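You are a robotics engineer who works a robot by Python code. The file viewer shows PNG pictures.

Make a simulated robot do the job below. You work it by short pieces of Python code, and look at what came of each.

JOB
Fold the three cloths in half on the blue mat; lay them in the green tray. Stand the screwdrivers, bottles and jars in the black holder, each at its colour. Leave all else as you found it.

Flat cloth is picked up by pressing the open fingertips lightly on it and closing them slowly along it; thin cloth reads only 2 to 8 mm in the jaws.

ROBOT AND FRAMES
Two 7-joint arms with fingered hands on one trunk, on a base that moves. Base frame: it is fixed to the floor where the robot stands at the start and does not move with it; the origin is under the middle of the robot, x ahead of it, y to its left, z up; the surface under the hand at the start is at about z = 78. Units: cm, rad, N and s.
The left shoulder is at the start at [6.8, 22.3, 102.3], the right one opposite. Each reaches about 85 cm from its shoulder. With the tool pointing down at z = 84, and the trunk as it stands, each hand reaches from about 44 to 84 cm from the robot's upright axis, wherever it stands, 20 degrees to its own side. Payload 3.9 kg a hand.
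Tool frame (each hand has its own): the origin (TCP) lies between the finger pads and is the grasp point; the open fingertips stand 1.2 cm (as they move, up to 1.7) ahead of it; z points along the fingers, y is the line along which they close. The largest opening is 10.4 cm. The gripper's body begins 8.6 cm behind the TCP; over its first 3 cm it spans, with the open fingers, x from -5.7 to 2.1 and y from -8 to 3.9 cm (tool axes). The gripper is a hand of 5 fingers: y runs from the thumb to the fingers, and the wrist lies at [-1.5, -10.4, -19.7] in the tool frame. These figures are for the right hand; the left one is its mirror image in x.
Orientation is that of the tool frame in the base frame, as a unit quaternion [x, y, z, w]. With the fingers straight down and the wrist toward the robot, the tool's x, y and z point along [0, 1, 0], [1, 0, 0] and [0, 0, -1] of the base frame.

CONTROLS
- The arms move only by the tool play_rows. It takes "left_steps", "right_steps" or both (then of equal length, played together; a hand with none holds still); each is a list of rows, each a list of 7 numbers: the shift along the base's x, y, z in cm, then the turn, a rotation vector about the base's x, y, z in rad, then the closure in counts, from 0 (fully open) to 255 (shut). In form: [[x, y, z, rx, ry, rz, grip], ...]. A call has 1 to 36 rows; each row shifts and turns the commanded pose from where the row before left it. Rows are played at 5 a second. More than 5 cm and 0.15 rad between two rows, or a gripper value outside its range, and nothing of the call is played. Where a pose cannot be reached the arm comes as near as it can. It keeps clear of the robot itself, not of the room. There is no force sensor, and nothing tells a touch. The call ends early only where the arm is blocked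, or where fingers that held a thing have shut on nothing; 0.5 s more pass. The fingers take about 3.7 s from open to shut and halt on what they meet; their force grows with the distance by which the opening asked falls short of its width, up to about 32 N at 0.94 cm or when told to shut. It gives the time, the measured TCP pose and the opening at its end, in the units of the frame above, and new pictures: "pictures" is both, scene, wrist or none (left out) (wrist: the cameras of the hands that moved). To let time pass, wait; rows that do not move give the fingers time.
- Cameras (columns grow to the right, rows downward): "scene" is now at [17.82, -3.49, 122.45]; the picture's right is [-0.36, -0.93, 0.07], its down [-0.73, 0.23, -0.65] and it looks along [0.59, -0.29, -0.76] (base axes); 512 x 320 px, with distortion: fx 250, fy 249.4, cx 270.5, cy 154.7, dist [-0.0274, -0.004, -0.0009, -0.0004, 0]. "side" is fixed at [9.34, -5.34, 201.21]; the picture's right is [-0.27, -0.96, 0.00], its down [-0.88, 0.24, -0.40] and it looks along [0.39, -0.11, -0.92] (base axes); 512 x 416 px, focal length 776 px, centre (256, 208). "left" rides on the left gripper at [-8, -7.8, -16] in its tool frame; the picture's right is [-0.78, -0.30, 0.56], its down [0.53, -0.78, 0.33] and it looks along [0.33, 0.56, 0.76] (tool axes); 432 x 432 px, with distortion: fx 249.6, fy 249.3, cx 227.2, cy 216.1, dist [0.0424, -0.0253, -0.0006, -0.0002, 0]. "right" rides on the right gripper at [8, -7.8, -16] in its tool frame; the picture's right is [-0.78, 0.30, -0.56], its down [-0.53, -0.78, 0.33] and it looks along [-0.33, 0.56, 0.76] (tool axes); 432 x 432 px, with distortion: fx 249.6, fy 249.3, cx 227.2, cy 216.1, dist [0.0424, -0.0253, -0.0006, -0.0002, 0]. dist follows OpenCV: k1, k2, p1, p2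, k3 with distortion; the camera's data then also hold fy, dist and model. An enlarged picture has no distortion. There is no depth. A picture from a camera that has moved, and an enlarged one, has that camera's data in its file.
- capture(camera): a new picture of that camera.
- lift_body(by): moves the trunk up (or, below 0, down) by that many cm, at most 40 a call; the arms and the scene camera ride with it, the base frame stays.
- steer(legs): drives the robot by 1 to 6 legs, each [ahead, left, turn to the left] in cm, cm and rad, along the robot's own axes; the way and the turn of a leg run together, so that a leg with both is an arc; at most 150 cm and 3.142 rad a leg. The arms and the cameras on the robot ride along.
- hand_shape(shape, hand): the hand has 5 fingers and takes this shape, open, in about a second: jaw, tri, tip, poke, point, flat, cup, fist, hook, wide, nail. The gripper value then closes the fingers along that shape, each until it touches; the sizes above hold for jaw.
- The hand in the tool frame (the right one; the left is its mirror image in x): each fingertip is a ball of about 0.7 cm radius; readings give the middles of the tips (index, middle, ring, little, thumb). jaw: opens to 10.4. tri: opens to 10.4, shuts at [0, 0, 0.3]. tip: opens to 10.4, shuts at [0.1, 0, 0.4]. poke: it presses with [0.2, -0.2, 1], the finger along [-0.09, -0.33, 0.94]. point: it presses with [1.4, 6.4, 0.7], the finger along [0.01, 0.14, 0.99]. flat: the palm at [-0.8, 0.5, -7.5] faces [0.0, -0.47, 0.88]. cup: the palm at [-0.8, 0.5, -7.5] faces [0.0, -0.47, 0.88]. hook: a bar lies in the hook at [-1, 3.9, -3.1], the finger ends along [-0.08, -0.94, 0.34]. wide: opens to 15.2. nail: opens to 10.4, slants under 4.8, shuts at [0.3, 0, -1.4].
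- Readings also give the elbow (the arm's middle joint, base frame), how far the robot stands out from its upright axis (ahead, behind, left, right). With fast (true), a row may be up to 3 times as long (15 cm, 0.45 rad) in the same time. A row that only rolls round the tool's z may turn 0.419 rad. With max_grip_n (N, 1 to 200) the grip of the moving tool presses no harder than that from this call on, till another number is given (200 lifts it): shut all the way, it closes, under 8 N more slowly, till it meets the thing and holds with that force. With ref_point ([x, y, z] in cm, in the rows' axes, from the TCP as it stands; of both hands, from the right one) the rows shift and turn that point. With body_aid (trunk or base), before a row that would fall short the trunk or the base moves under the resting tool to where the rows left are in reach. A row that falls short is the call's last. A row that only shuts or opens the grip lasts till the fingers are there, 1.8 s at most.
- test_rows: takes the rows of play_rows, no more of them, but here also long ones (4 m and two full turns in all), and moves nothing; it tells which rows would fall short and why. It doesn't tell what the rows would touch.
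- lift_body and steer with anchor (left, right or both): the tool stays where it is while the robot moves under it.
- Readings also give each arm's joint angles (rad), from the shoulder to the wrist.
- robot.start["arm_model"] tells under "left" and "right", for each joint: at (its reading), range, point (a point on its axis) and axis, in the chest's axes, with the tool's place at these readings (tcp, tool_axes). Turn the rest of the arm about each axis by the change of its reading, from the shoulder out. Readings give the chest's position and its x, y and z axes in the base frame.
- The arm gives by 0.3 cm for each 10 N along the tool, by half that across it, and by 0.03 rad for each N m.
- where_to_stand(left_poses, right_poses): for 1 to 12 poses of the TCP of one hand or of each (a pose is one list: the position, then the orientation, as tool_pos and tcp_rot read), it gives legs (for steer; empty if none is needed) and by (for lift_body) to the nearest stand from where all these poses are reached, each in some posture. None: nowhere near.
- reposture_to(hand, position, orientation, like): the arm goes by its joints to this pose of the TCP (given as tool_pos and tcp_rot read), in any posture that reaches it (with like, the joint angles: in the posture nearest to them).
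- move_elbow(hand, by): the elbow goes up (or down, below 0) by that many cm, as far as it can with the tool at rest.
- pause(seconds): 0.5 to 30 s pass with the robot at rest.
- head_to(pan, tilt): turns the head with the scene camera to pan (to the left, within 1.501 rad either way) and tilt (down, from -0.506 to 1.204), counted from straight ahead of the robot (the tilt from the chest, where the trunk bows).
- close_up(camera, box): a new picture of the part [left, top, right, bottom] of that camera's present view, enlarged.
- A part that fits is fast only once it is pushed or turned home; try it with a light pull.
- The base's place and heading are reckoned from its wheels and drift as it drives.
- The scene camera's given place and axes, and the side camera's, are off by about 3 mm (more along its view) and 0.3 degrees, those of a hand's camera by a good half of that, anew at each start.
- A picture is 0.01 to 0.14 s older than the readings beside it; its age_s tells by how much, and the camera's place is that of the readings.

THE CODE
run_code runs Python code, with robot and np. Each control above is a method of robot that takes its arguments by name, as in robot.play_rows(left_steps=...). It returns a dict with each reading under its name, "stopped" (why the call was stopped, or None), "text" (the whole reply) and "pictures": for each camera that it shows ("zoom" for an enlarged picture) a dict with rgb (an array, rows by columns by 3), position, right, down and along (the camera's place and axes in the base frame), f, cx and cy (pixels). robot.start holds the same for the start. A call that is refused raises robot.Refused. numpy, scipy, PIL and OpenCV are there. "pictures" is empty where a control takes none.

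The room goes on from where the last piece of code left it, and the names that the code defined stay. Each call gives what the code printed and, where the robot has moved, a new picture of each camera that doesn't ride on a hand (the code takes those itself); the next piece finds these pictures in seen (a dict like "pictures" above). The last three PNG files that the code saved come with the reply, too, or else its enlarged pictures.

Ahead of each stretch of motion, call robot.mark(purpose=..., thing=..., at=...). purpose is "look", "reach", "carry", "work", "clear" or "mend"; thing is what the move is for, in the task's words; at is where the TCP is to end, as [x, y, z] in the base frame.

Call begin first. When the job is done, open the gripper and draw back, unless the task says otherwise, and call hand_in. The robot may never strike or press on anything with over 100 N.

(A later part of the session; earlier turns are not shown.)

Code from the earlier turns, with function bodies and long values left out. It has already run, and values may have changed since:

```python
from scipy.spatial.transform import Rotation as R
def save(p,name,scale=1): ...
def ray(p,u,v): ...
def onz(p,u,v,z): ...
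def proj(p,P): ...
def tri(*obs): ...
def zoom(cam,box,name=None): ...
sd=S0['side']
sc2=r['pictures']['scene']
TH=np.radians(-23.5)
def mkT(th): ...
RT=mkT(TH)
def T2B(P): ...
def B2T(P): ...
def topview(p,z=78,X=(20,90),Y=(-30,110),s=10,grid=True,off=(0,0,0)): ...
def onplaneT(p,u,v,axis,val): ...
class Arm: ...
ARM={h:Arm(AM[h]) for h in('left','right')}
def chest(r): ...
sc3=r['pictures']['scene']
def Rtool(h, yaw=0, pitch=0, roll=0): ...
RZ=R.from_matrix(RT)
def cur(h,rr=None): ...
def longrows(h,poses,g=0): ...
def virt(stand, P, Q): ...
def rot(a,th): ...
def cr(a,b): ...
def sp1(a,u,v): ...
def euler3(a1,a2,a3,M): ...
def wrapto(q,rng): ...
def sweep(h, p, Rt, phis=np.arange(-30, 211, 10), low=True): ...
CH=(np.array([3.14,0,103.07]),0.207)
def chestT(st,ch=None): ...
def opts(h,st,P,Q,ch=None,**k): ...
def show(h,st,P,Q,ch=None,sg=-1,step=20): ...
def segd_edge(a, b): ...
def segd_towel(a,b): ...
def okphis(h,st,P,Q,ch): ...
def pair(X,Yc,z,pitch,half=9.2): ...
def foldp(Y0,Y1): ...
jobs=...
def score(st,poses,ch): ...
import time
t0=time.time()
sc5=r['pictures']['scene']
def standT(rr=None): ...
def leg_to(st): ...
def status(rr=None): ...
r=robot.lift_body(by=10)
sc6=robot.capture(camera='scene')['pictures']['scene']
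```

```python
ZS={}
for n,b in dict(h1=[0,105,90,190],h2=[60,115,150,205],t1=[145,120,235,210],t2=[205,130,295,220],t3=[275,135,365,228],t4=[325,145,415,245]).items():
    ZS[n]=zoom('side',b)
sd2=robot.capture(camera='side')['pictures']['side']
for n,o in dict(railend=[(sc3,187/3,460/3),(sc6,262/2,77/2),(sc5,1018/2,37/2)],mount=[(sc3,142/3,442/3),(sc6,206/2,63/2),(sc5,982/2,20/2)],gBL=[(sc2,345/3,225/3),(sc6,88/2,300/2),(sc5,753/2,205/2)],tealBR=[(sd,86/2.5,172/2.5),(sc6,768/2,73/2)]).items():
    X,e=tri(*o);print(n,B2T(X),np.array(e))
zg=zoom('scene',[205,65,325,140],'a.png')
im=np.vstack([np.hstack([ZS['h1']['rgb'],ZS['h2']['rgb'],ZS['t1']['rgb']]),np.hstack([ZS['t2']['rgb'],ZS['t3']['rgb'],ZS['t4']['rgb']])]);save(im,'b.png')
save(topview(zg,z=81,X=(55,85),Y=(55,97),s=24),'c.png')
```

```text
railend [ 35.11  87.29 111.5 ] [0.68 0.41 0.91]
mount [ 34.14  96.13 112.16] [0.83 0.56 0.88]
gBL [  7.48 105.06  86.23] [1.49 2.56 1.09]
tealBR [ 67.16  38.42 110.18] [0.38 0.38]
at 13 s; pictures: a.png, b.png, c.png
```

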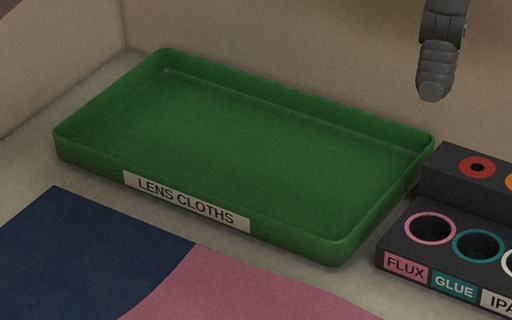

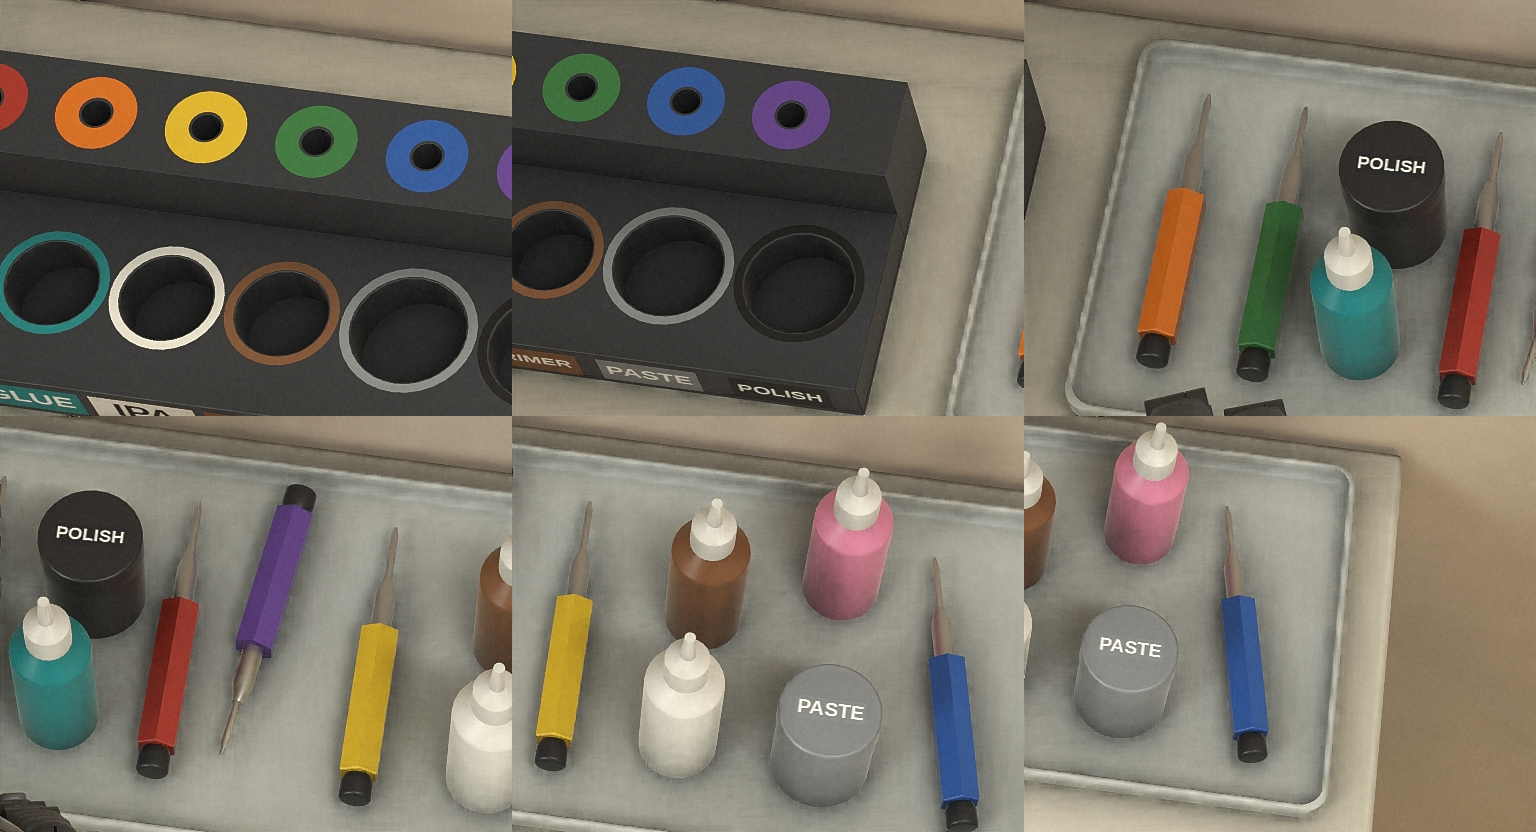

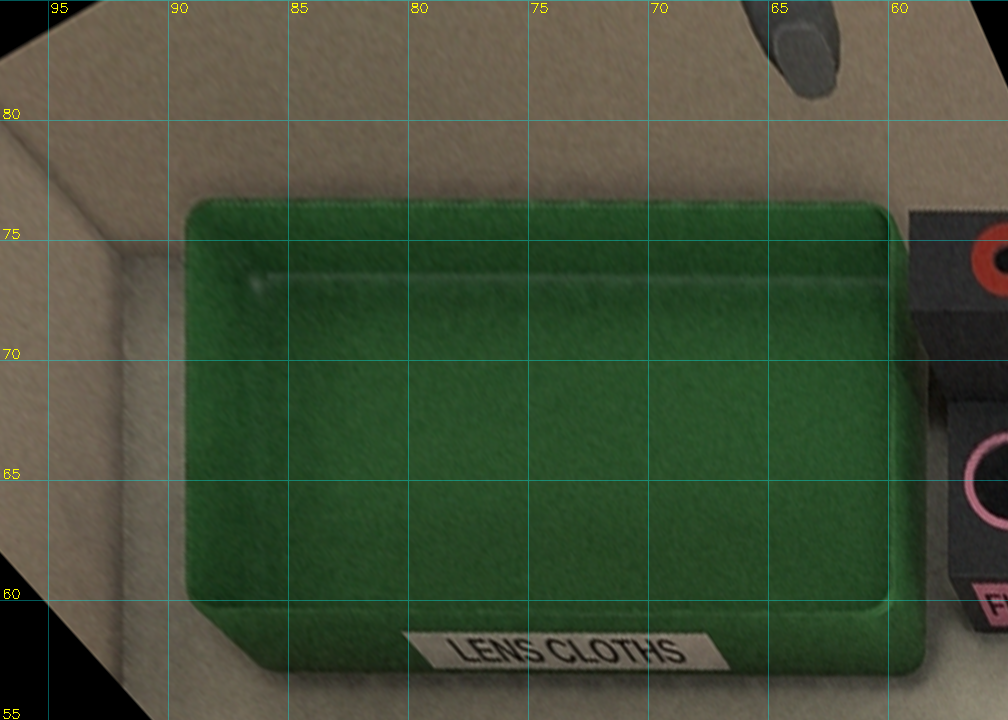

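```python
from scipy.spatial.transform import Slerp
from scipy.interpolate import PchipInterpolator
def curT(h,rr=None):
    p,Q=cur(h,rr);return B2T(p),RZ.inv()*Q
def gw(w): return float(np.clip(255*(1-w/10.4),0,255))
GR={'left':0.,'right':0.}
CMD={}
def sync(*hs):
    for h in hs or('left','right'): CMD[h]=curT(h)
def chT(rr=None):
    c,M=chest(rr or r);return B2T(c),RT.T@M
def optsN(h,P,Q,phis=np.arange(0,121,15),low=True):
    c,M=chT();return [(ph,q,mg,c+M@e,d) for ph,q,mg,e,d in sweep(h,M.T@(np.array(P,float)-c),M.T@Q.as_matrix(),phis=phis,low=low)]
def showN(h,P,Q,**k):
    o=optsN(h,P,Q,**k);print(h,np.array(P),'d=%.0f'%o[0][4] if o else 'NONE')
    for ph,q,mg,e,d in o: print('   ',ph,q,'%.2f'%mg,e.round(0))
def fkT(h,q):
    c,M=chT();t,Rm,P,A=ARM[h].fk(q);return c+M@t,R.from_matrix(M@Rm),c+P@M.T
def phiN(h):
    P,Q=curT(h);o=optsN(h,P,Q,phis=np.arange(-40,220,2));q=np.array(r[h+'_joint angles'])
    return min(o,key=lambda x:np.abs(x[1]-q).sum())[0] if o else None
def traj(h,wps,ease=True):
    # wps: list of (n_rows, P, Q, grip) in table frame; returns per-row absolute poses along a smooth path
    P0,Q0=CMD[h];ts=[0];Ps=[P0];Qs=[Q0];Gs=[GR[h]]
    for n,P,Q,g in wps:
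        ts.append(ts[-1]+n);Ps.append(Ps[-1] if P is None else np.array(P,float));Qs.append(Qs[-1] if Q is None else Q);Gs.append(Gs[-1] if g is None else g)
    ts=np.array(ts,float);t=np.arange(1,ts[-1]+1)
    if ease:
        te=np.r_[-1,ts,ts[-1]+1];pad=lambda A:np.array([A[0]]+list(A)+[A[-1]])
        PP=PchipInterpolator(te,pad(Ps))(t)
    else: PP=np.stack([np.interp(t,ts,np.array(Ps)[:,i]) for i in range(3)],1)
    QQ=Slerp(ts,R.concatenate(Qs))(t);GG=np.interp(t,ts,Gs)
    return [(PP[i],QQ[i],GG[i]) for i in range(len(t))]
def torows(h,tr):
    p,Q=CMD[h];rows=[]
    for P,Qn,g in tr:
        rows.append([float(x) for x in np.r_[T2B(P-p),T2B((Qn*Q.inv()).as_rotvec()),g]]);p,Q=P,Qn
    return rows
def play(left=None,right=None,test=False,ease=True,raw=False,quiet=False,**kw):
    global r
    trs={h:(w if raw else traj(h,w,ease)) for h,w in(('left',left),('right',right)) if w is not None}
    rows={h+'_steps':torows(h,t) for h,t in trs.items()}
    for k,v in rows.items():
        v=np.array(v);ms,mr=np.linalg.norm(v[:,:3],axis=1).max(),np.linalg.norm(v[:,3:6],axis=1).max()
        assert ms<=5 and mr<=0.15 and len(v)<=36,(k,ms,mr,len(v))
    t=robot.test_rows(**rows)
    bad=[k+': '+str(v) for k,v in t.items() if 'short' in k]
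    if test or bad:
        print('TEST',bad or 'ok');
        assert test,'not played'
        return t
    r=robot.play_rows(**rows,**kw)
    for h,t in trs.items():
        CMD[h]=t[-1][:2];GR[h]=float(t[-1][2])
    if r['stopped']: print('STOPPED',r['stopped'])
    if not quiet:
        for h in trs:
            P,Q=curT(h);print(h,'T',P,'err',P-CMD[h][0],'rerr',np.degrees((Q*CMD[h][1].inv()).as_rotvec()).round(1),'w',r[h+'_width'],'elb',B2T(r[h+'_elbow']).round(0),'phi',phiN(h))
    return r
sync()
QL=Rtool('left',0,0,6);QR=Rtool('right',0,0,6)
print(phiN('left'))
showN('left',[44.2,69.6,88],QL);showN('right',[44.2,49.6,92],QR);showN('right',[44.2,49.6,79],QR)
play(left=[(12,[44.2,69.6,88],QL,gw(6))],test=True)
q1=[o for o in optsN('right',[44.2,47,92],QR) if o[0]==60][0][1];q0=np.array(r['right_joint angles'])
for s_ in np.linspace(0,1,9):
    t,Q,P=fkT('right',q0+(q1-q0)*s_);print(t,P[3].round(0),P[5].round(0),Q.apply([0,0,1]))
```

```text
64
left [44.2 69.6 88. ] d=54
    0 [ 0.95  0.1   0.07  1.22  0.4  -1.56 -0.39] 0.45 [10. 59. 94.]
    0 [ 0.95  0.1   0.07  1.22 -2.74  1.56  2.75] 0.12 [10. 59. 94.]
    15 [ 0.95  0.25 -0.15  1.22  0.6  -1.48 -0.25] 0.52 [ 8. 63. 95.]
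    15 [ 0.95  0.25 -0.15  1.22 -2.54  1.48  2.89] 0.11 [ 8. 63. 95.]
    30 [ 0.99  0.39 -0.38  1.22  0.8  -1.38 -0.13] 0.62 [ 6. 67. 96.]
    45 [ 1.07  0.51 -0.63  1.22  0.98 -1.26 -0.03] 0.74 [ 5. 70. 99.]
    60 [ 1.19  0.62 -0.91  1.22  1.16 -1.13  0.05] 0.88 [  4.  72. 102.]
    75 [ 1.35  0.68 -1.23  1.22  1.35 -0.98  0.1 ] 1.03 [  3.  74. 106.]
    90 [ 1.53  0.71 -1.57  1.22  1.54 -0.82  0.13] 1.00 [  4.  74. 110.]
    105 [ 1.72  0.69 -1.9   1.22  1.77 -0.67  0.11] 0.66 [  4.  74. 115.]
    120 [ 1.88  0.62 -2.22  1.22  2.05 -0.52  0.02] 0.34 [  6.  73. 119.]
right [44.2 49.6 92. ] d=50
    15 [ 0.91 -0.28 -0.54  1.44 -0.28 -1.84  0.92] 0.12 [23. 24. 94.]
    30 [ 1.01 -0.15 -0.72  1.44 -0.04 -1.87  1.11] 0.14 [27. 21. 95.]
    45 [ 1.13 -0.04 -0.91  1.44  0.21 -1.85  1.29] 0.16 [31. 19. 98.]
    60 [ 1.27  0.05 -1.12  1.44  0.44 -1.79  1.47] 0.21 [ 34.  17. 102.]
    60 [ 1.27  0.05 -1.12  1.44 -2.7   1.79 -1.68] 0.16 [ 34.  17. 102.]
    75 [ 1.42  0.11 -1.33  1.44  0.66 -1.7   1.62] 0.31 [ 35.  16. 107.]
    75 [ 1.42  0.11 -1.33  1.44 -2.48  1.7  -1.52] 0.31 [ 35.  16. 107.]
    90 [ 1.59  0.13 -1.56  1.44  0.86 -1.58  1.75] 0.43 [ 36.  16. 112.]
    90 [ 1.59  0.13 -1.56  1.44 -2.28  1.58 -1.39] 0.43 [ 36.  16. 112.]
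    105 [ 1.76  0.11 -1.78  1.44  1.05 -1.43  1.85] 0.51 [ 36.  16. 117.]
    105 [ 1.76  0.11 -1.78  1.44 -2.09  1.43 -1.29] 0.51 [ 36.  16. 117.]
    120 [ 1.91  0.06 -2.    1.44  1.22 -1.27  1.93] 0.46 [ 35.  17. 121.]
    120 [ 1.91  0.06 -2.    1.44 -1.92  1.27 -1.21] 0.46 [ 35.  17. 121.]
right [44.2 49.6 79. ] d=52
    0 [ 0.64 -0.35 -0.43  1.32 -0.5  -1.49  0.9 ] 0.05 [17. 23. 88.]
    0 [ 0.64 -0.35 -0.43  1.32  2.65  1.49 -2.25] 0.05 [17. 23. 88.]
    15 [ 0.72 -0.22 -0.62  1.32 -0.3  -1.56  1.05] 0.19 [21. 20. 89.]
    15 [ 0.72 -0.22 -0.62  1.32  2.84  1.56 -2.09] 0.02 [21. 20. 89.]
    30 [ 0.82 -0.1  -0.82  1.32 -0.1  -1.59  1.21] 0.30 [25. 18. 90.]
    45 [ 0.94 -0.01 -1.02  1.32  0.11 -1.59  1.38] 0.40 [28. 17. 93.]
    60 [ 1.08  0.06 -1.24  1.32  0.31 -1.55  1.54] 0.45 [31. 16. 96.]
    60 [ 1.08  0.06 -1.24  1.32 -2.83  1.55 -1.6 ] 0.03 [31. 16. 96.]
    75 [ 1.23  0.09 -1.46  1.32  0.5  -1.49  1.69] 0.50 [ 33.  16. 100.]
    75 [ 1.23  0.09 -1.46  1.32 -2.64  1.49 -1.45] 0.23 [ 33.  16. 100.]
    90 [ 1.39  0.09 -1.69  1.32  0.69 -1.39  1.83] 0.50 [ 35.  16. 105.]
    90 [ 1.39  0.09 -1.69  1.32 -2.45  1.39 -1.31] 0.41 [ 35.  16. 105.]
    105 [ 1.54  0.06 -1.91  1.32  0.86 -1.28  1.96] 0.46 [ 35.  18. 109.]
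    105 [ 1.54  0.06 -1.91  1.32 -2.28  1.28 -1.19] 0.46 [ 35.  18. 109.]
    120 [ 1.68 -0.01 -2.13  1.32  1.03 -1.14  2.06] 0.39 [ 35.  20. 113.]
    120 [ 1.68 -0.01 -2.13  1.32 -2.11  1.14 -1.08] 0.39 [ 35.  20. 113.]
TEST ok
[ 38.96  13.18 111.88] [ 16. -19. 133.] [ 30.   8. 132.] [-0.01  0.   -1.  ]
[ 44.07   7.68 110.7 ] [ 17. -23. 125.] [ 34.   1. 130.] [-0.    0.17 -0.99]
[ 47.95   4.63 106.24] [ 19. -25. 117.] [ 38.  -3. 125.] [-0.03  0.3  -0.95]
[ 50.76   5.53 100.03] [ 22. -23. 109.] [ 42.  -2. 119.] [-0.09  0.39 -0.92]
[52.36 10.54 93.99] [ 26. -19. 103.] [ 45.   2. 114.] [-0.17  0.42 -0.89]
[52.52 18.68 89.68] [ 30. -12.  99.] [ 47.  11. 110.] [-0.23  0.39 -0.89]
[51.12 28.37 87.9 ] [33. -3. 98.] [ 46.  22. 109.] [-0.25  0.31 -0.92]
[48.29 38.13 88.76] [35.  6. 98.] [ 42.  33. 110.] [-0.18  0.2  -0.96]
[44.2  47.01 92.  ] [ 34.  15. 101.] [ 34.  43. 111.] [-0.    0.1  -0.99]
at 13 s; pictures: scene, side
```

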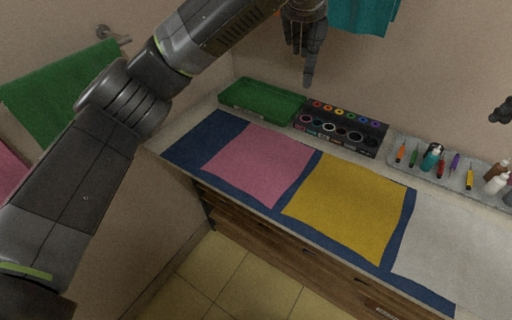

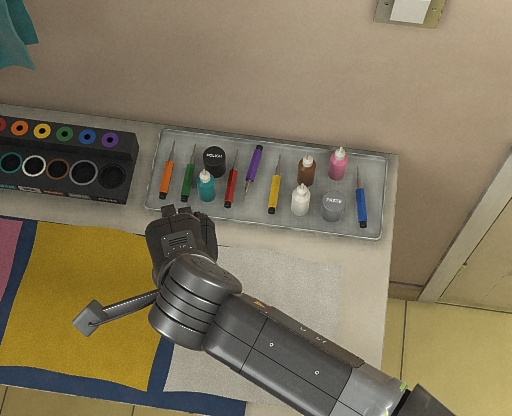

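```python
robot.mark(purpose="reach",thing="pink cloth",at=list(T2B([44.2,69.6,79.5])))
play(left=[(13,[44.2,69.6,90],QL,gw(6.5))])
q1=[o for o in optsN('right',[44.2,47,93],QR) if o[0]==60][0][1]
r=robot.reposture_to(hand='right',position=list(T2B([44.2,47,93])),orientation=list((RZ*QR).as_quat()),like=list(map(float,q1)))
status();sync('right');print(r['left_fingertips'])
def cap(c): return robot.capture(camera=c)['pictures'][c]
wl1=cap('left');wr1=cap('right');save(np.hstack([wl1['rgb'],wr1['rgb']]),'a.png',1.7)
save(np.hstack([topview(wl1,X=(25,85),Y=(30,95),s=11),topview(wr1,X=(25,85),Y=(30,95),s=11)]),'b.png')
```

```text
left T [44.12 69.67 90.11] err [-0.08  0.07  0.11] rerr [-0.4 -0.5  0.1] w 6.5 elb [  4.  73. 103.] phi 62
t 20.9 stop None stand [-7.07 24.33 23.39] chest [ -7.07  24.03 113.56]
left T [44.06 69.76 90.11] w 6.5 elb [  4.  73. 104.] q [ 1.23  0.64 -0.94  1.25  1.19 -1.15  0.08]
right T [44.17 47.03 93.01] w 10.36 elb [ 34.  15. 101.] q [ 1.23  0.11 -1.05  1.56  0.41 -1.87  1.43]
[[-0.56, 3.95, 0.41], [1.09, 4.06, 0.42], [2.68, 4.05, 0.06], [4.33, 4.24, -1.23], [-0.02, -4.02, 0.34]]
at 21 s; pictures: scene, side, a.png, b.png
```

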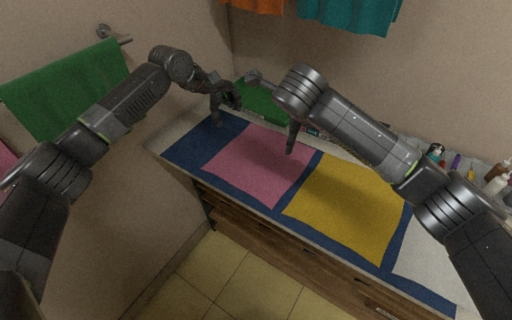

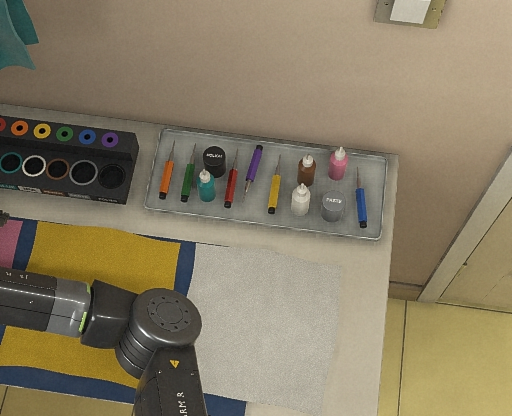

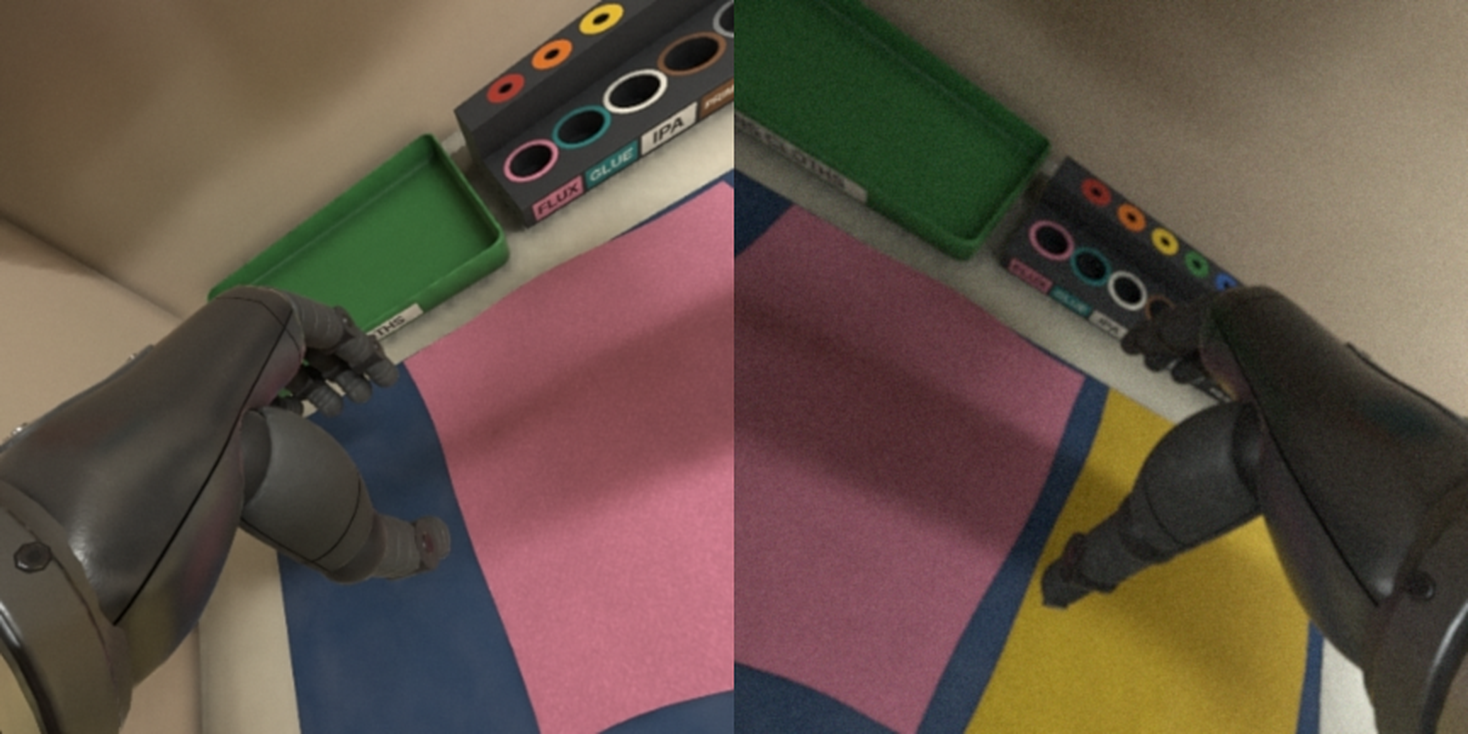

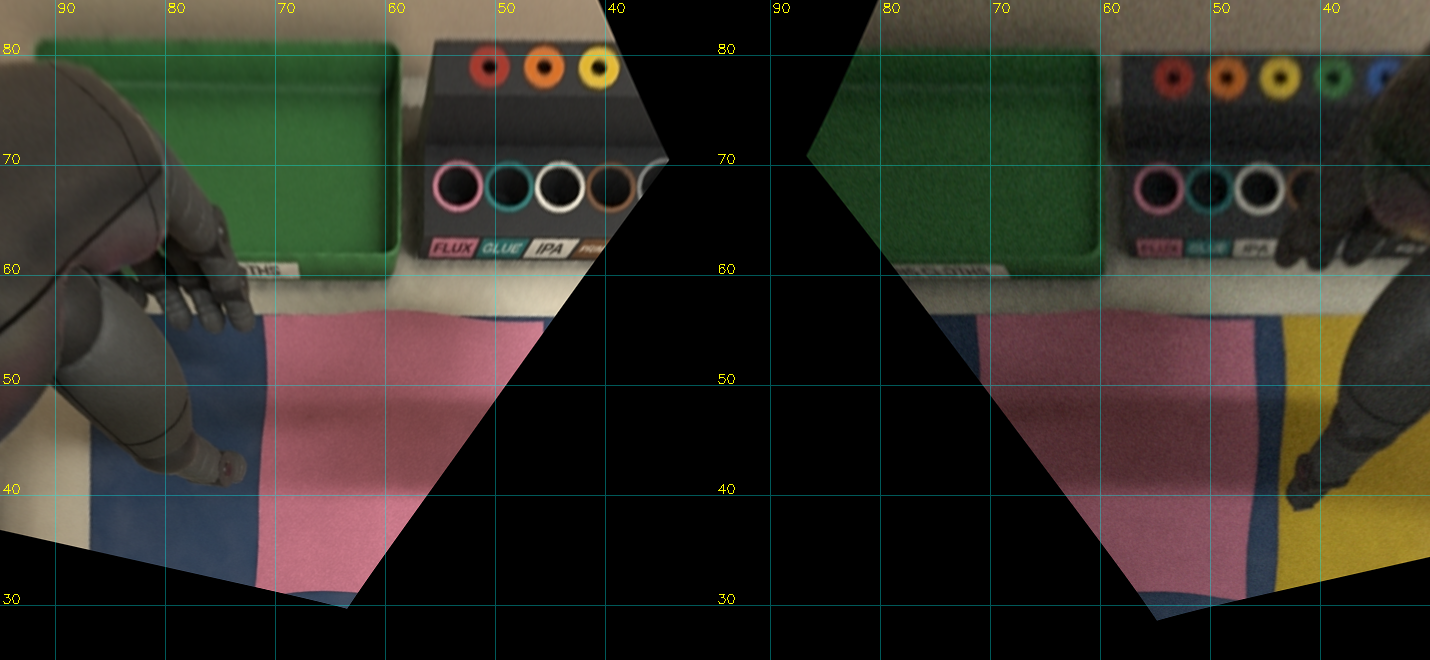

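```python
def tipsT(h,rr=None):
    P,Q=curT(h,rr);return P+Q.apply(np.array((rr or r)[h+'_fingertips']))
def tipinfo():
    for h in('left','right'): print(h,np.array(r[h+'_fingertips'])[[0,1,2,4]].tolist(),'zb',tipsT(h)[:,2]-0.7)
robot.mark(purpose="reach",thing="pink cloth",at=list(T2B([43.7,68.7,79.4])))
sync()
play(left=[(6,[43.7,68.7,82],QL,gw(6.5)),(3,[43.7,68.7,79.7],QL,gw(6.5))],right=[(6,[43.7,48.7,82],QR,gw(6.5)),(3,[43.7,48.7,79.7],QR,gw(6.5))])
tipinfo()
wl2=cap('left');wr2=cap('right');save(np.hstack([wl2['rgb'],wr2['rgb']]),'a.png',1.7)
save(np.hstack([topview(wl2,X=(25,85),Y=(30,95),s=11),topview(wr2,X=(25,85),Y=(30,95),s=11)]),'b.png')
```

```text
left T [43.61 68.54 79.78] err [-0.09 -0.16  0.08] rerr [ 0.1 -0.1  0.1] w 6.5 elb [ 3. 71. 99.] phi 64
right T [43.68 48.68 79.68] err [-0.02 -0.02 -0.02] rerr [-0.1 -0.   0.1] w 6.47 elb [32. 15. 97.] phi 64
left [[-0.56, 3.95, 0.41], [1.09, 4.06, 0.42], [2.68, 4.05, 0.06], [-0.02, -4.02, 0.34]] zb [78.74 78.55 78.75 79.86 78.74]
right [[0.57, 4.01, 0.41], [-1.09, 3.93, 0.4], [-2.72, 4.0, -0.06], [-0.05, -4.02, 0.32]] zb [78.63 78.47 78.76 79.8  78.66]
at 24 s; pictures: scene, side, a.png, b.png
```

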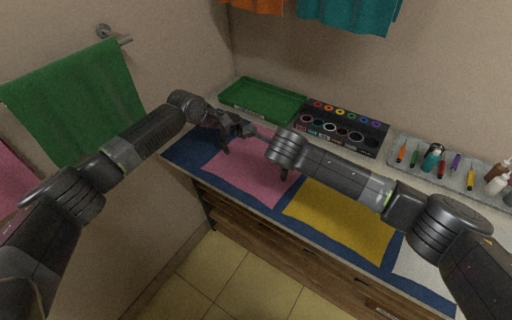

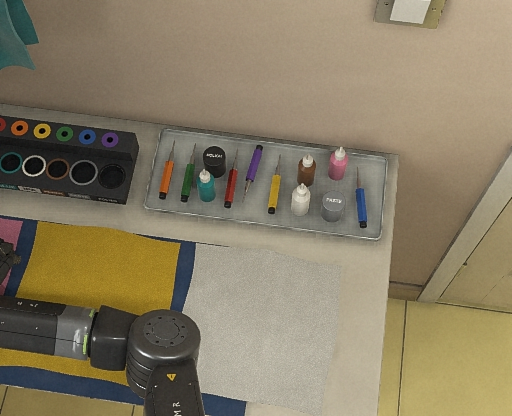

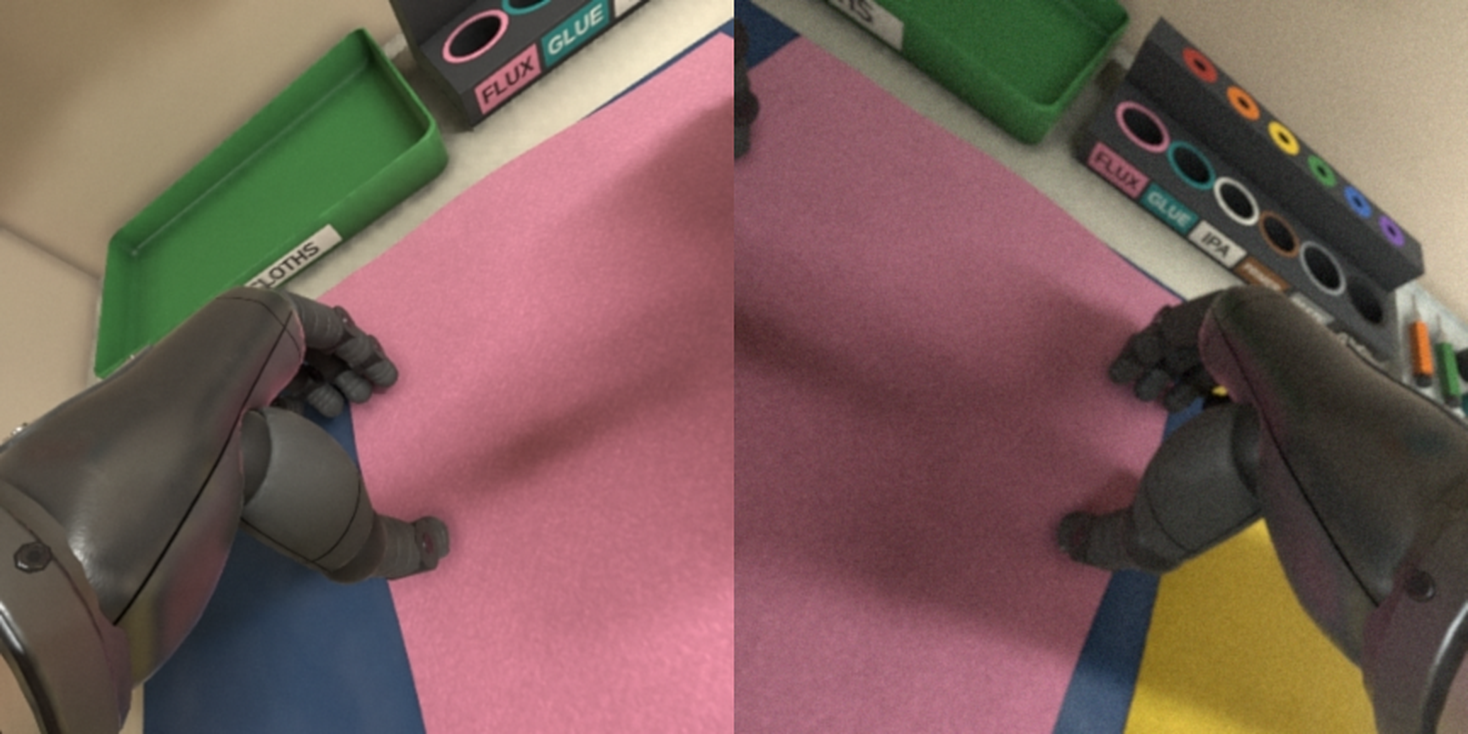

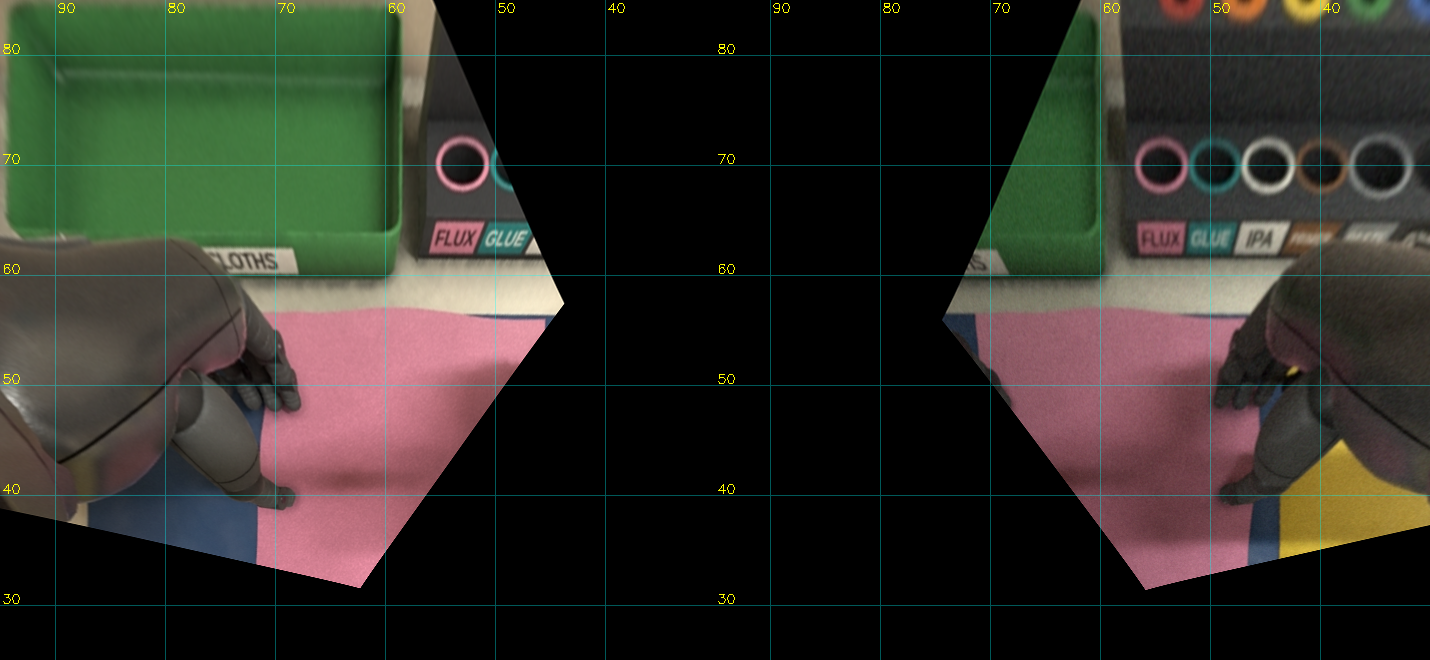

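```python
play(left=[(2,[43.7,68.7,79.2],QL,None)],right=[(2,[43.7,48.7,79.25],QR,None)])
tipinfo()
```

```text
left T [43.65 68.55 79.61] err [-0.05 -0.15  0.41] rerr [-0.  -0.4  0.2] w 6.47 elb [ 3. 71. 99.] phi 62
right T [43.73 48.71 79.56] err [0.03 0.01 0.31] rerr [-0.  -0.5  0. ] w 6.5 elb [32. 15. 97.] phi 64
left [[-0.56, 3.95, 0.41], [1.11, 3.87, 0.26], [2.68, 4.05, 0.06], [-0.02, -4.02, 0.34]] zb [78.59 78.56 78.6  79.71 78.54]
right [[0.57, 4.01, 0.41], [-1.05, 3.88, 0.3], [-2.72, 4.0, -0.06], [-0.05, -4.02, 0.32]] zb [78.55 78.49 78.67 79.71 78.5 ]
at 25 s; pictures: scene, side
```

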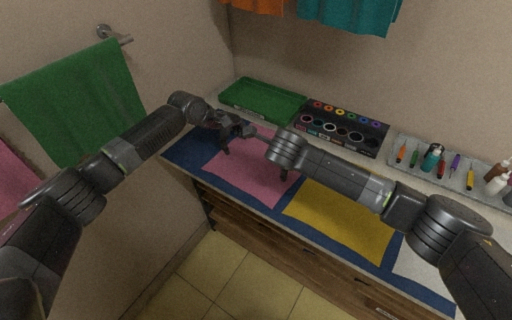

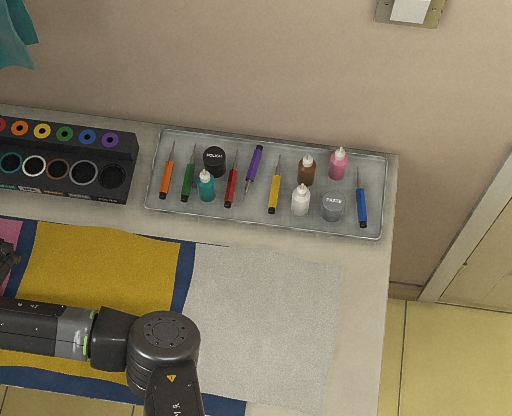

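```python
robot.mark(purpose="work",thing="pink cloth",at=list(T2B([43.7,68.7,79.4])))
play(left=[(1,[43.7,68.7,79.32],QL,gw(6.1)),(14,None,None,255),(2,None,None,255)],right=[(1,[43.7,48.7,79.38],QR,gw(6.1)),(14,None,None,255),(2,None,None,255)])
tipinfo()
def wr(name='a.png'):
    global WL,WR
    WL=cap('left');WR=cap('right');save(np.hstack([WL['rgb'],WR['rgb']]),name,1.7)
wr();z=zoom('scene',[170,100,350,220],'b.png')
```

```text
STOPPED stopped in row 3 (right hand): the held thing left the tool; the commanded pose is now the measured one
left T [43.52 68.61 79.6 ] err [-0.18 -0.09  0.28] rerr [ 0.1 -0.1  0.1] w 5.31 elb [ 3. 71. 99.] phi 62
right T [43.83 48.67 79.65] err [ 0.13 -0.03  0.27] rerr [-0.2 -0.5 -0.1] w 5.12 elb [32. 15. 97.] phi 64
left [[-0.58, 3.34, 0.45], [1.17, 3.28, 0.33], [2.71, 3.3, -0.01], [0.0, -3.58, 0.32]] zb [78.52 78.45 78.63 79.64 78.58]
right [[0.62, 3.2, 0.41], [-1.13, 3.22, 0.4], [-2.67, 3.3, -0.01], [-0.02, -3.42, 0.36]] zb [78.63 78.47 78.72 79.7  78.56]
at 26 s; pictures: scene, side, a.png, b.png
```

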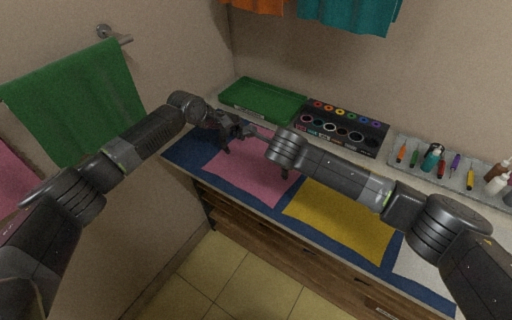

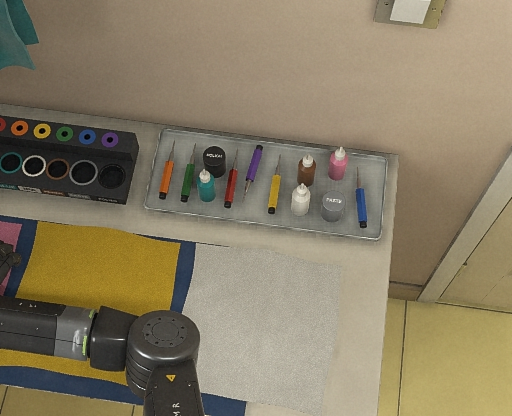

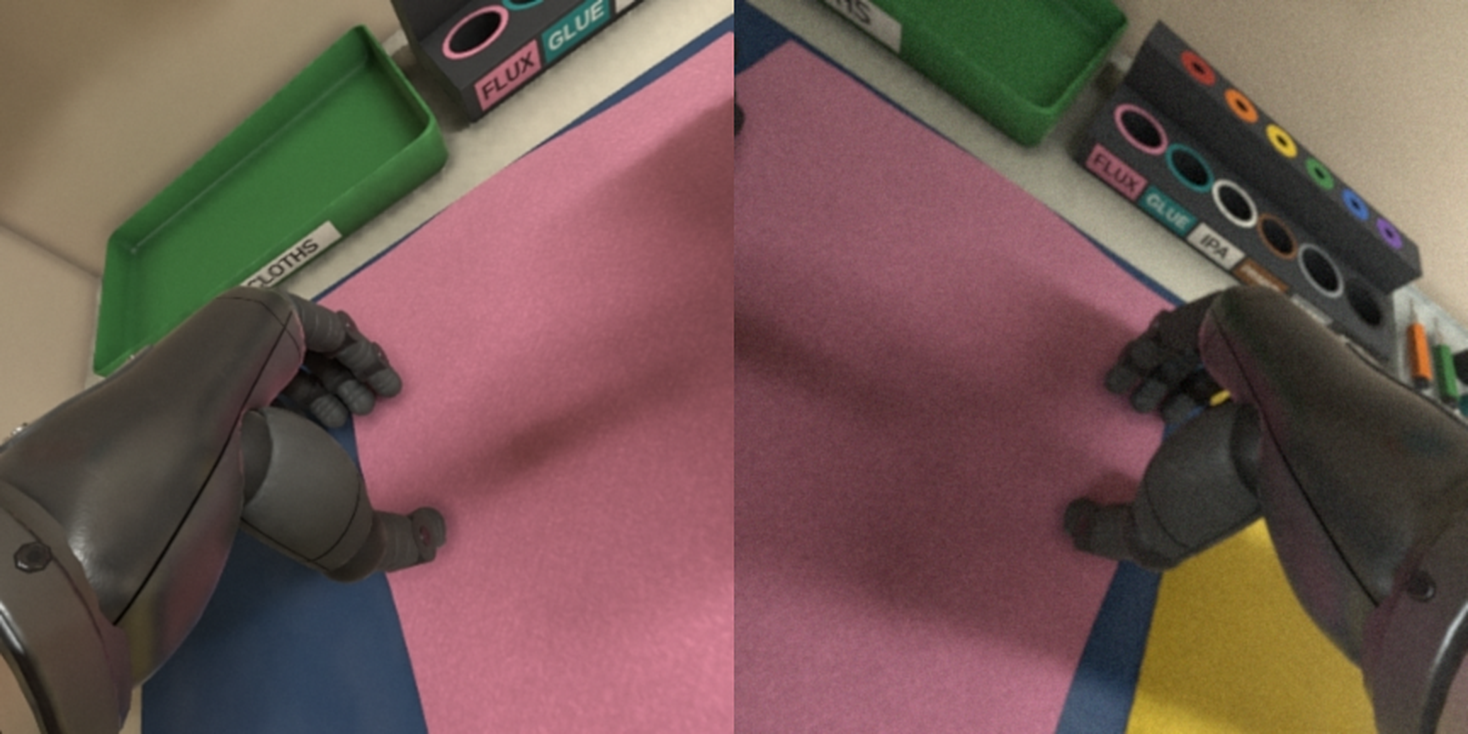

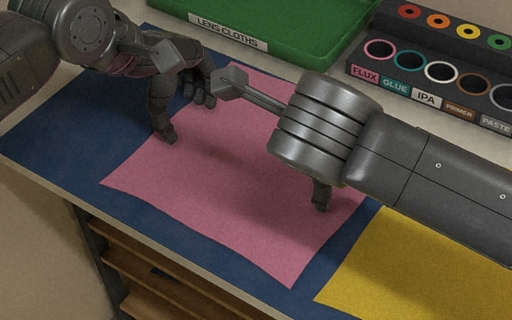

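```python
sync()
for h in GR: GR[h]=gw(r[h+'_width'])
play(left=[(1,[43.65,68.65,79.35],QL,gw(5.0)),(11,None,None,255),(2,None,None,255)],right=[(1,[43.75,48.7,79.4],QR,gw(5.0)),(11,None,None,255),(2,None,None,255)])
tipinfo()
wr();z=zoom('scene',[170,100,350,220],'b.png')
```

```text
STOPPED stopped in row 2 (left hand): the held thing left the tool; the commanded pose is now the measured one
left T [43.75 68.65 79.66] err [0.1  0.   0.31] rerr [-0.  -0.6  0.2] w 4.62 elb [ 3. 71. 99.] phi 62
right T [44.   48.64 79.68] err [ 0.25 -0.06  0.28] rerr [-0.2 -0.8 -0.1] w 4.49 elb [32. 15. 97.] phi 64
left [[-0.67, 3.01, 0.43], [1.1, 3.0, 0.38], [2.73, 2.91, 0.01], [-0.03, -3.16, 0.31]] zb [78.63 78.5  78.69 79.74 78.62]
right [[0.66, 2.87, 0.42], [-1.14, 3.0, 0.49], [-2.74, 3.03, 0.06], [-0.01, -3.09, 0.33]] zb [78.67 78.42 78.68 79.79 78.61]
at 28 s; pictures: scene, side, a.png, b.png
```

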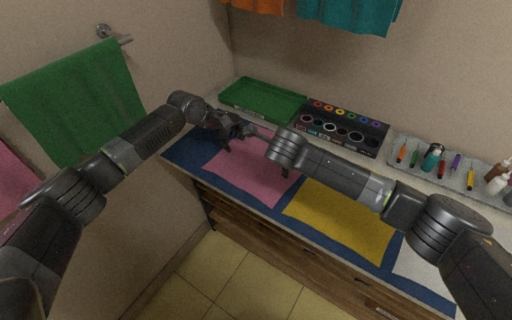

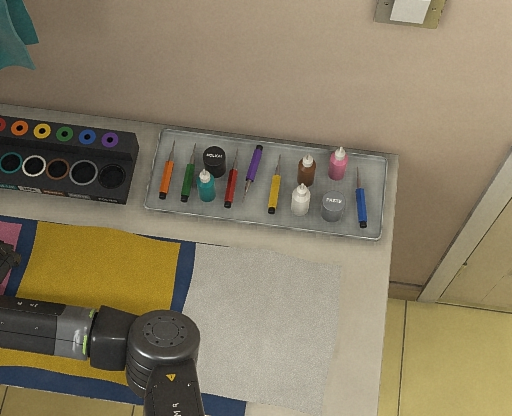

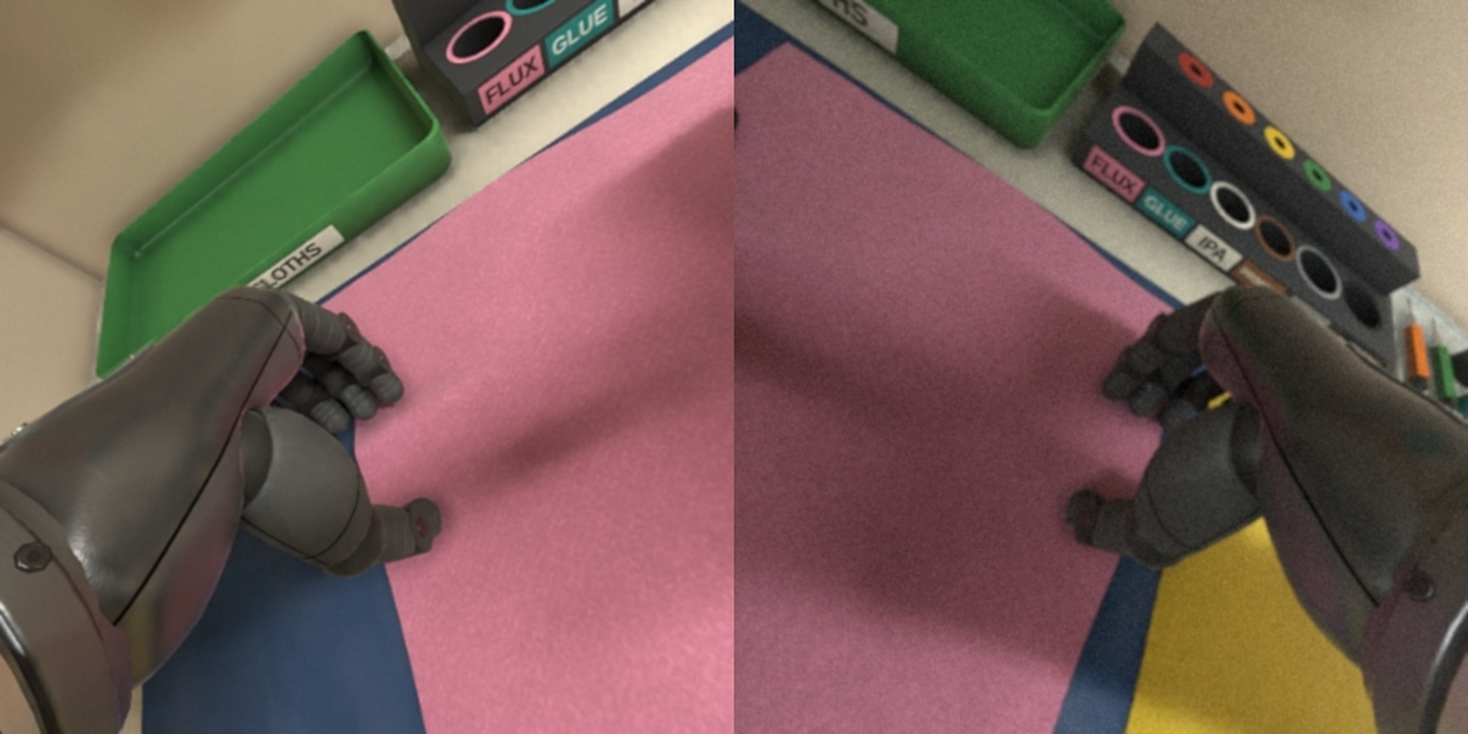

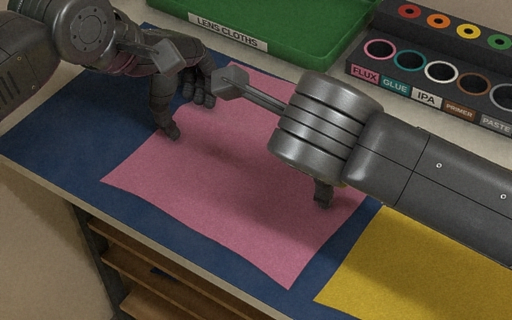

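```python
print(r['text'][:300]);print([k for k in r if k not in robot.start])
a=zoom('left',[170,190,320,340]);b=zoom('right',[150,190,300,340]);save(np.hstack([a['rgb'],b['rgb']]),'a.png',1.7)
s7=zoom('scene',[170,100,350,220])
save(np.hstack([topview(sc6,z=78.4,X=(27,62),Y=(40,78),s=18),topview(s7,z=78.4,X=(27,62),Y=(40,78),s=18)]),'b.png')
```

```text
clock: 27.8
left_tool_pos: [67.5, 45.51, 79.66]
left_tcp_rot: [0.834, 0.549, -0.041, 0.033]
left_width: 4.62
left_shape: jaw
left_fingertips: [[-0.67, 3.01, 0.43], [1.1, 3.0, 0.38], [2.73, 2.91, 0.01], [4.29, 3.21, -1.2], [-0.03, -3.16, 0.31]]
left_joint angles: [1.059, 0.604, -0.96, 1.201, 1.119, -
["left joints allow a turn about the tool's z of", "right joints allow a turn about the tool's z of", 'stopped in row 2 (left hand)']
at 28 s; pictures: a.png, b.png
```

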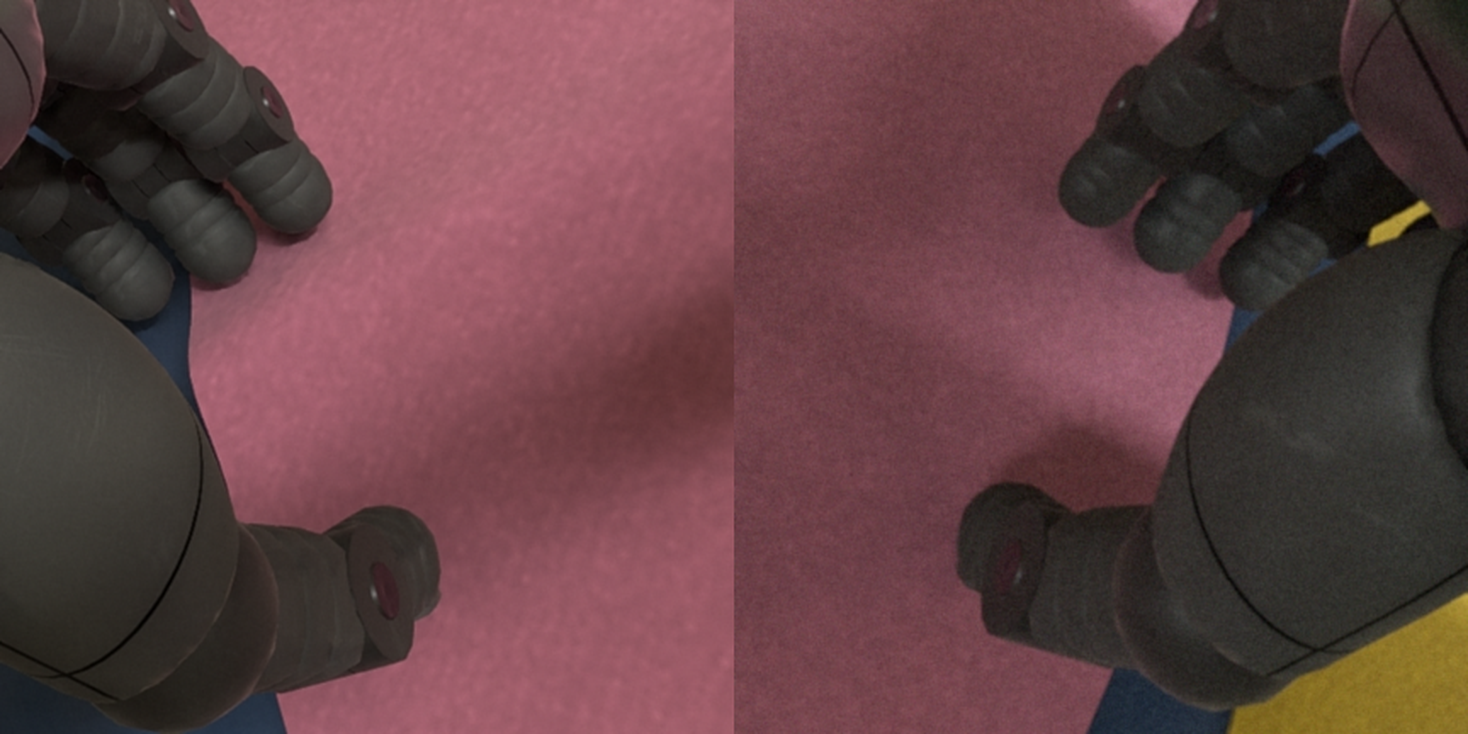

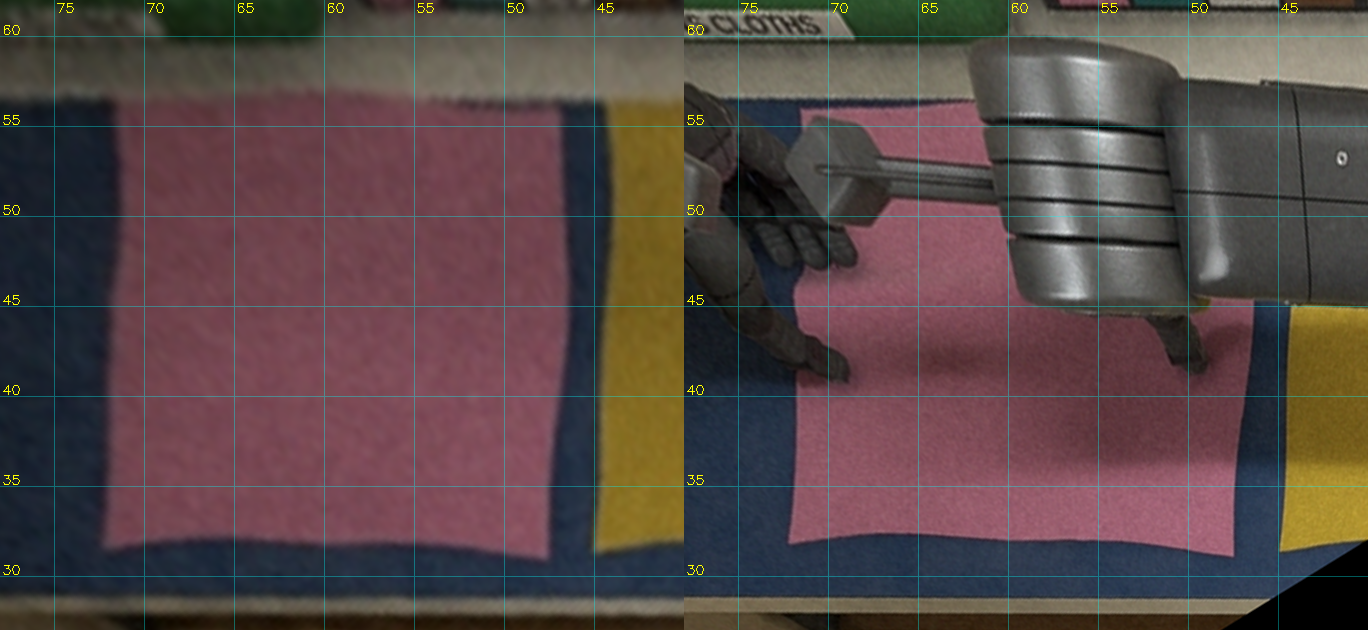

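```python
sync()
for h in GR: GR[h]=gw(r[h+'_width'])
play(left=[(1,[43.65,68.65,79.3],QL,255),(1,None,None,255),(4,None,None,255)],right=[(1,[43.75,48.7,79.33],QR,255),(1,None,None,255),(4,None,None,255)],ease=False)
tipinfo()
wr();z=zoom('scene',[170,100,350,220],'b.png')
```

```text
left T [43.74 68.67 79.61] err [0.09 0.02 0.31] rerr [ 0.2 -0.2  0.2] w 2.15 elb [ 3. 71. 99.] phi 62
right T [43.89 48.69 79.6 ] err [ 0.14 -0.01  0.27] rerr [ 0.2 -0.5 -0.4] w 1.32 elb [32. 15. 97.] phi 64
left [[-0.56, 0.79, 0.34], [1.1, 3.0, 0.38], [2.75, 0.52, -0.01], [-0.05, -1.85, 0.31]] zb [78.63 78.43 78.65 79.67 78.6 ]
right [[0.55, 0.21, 0.37], [-1.11, 3.11, 0.4], [-2.65, 0.58, 0.06], [-0.06, -1.23, 0.37]] zb [78.59 78.41 78.56 79.61 78.51]
at 30 s; pictures: scene, side, a.png, b.png
```

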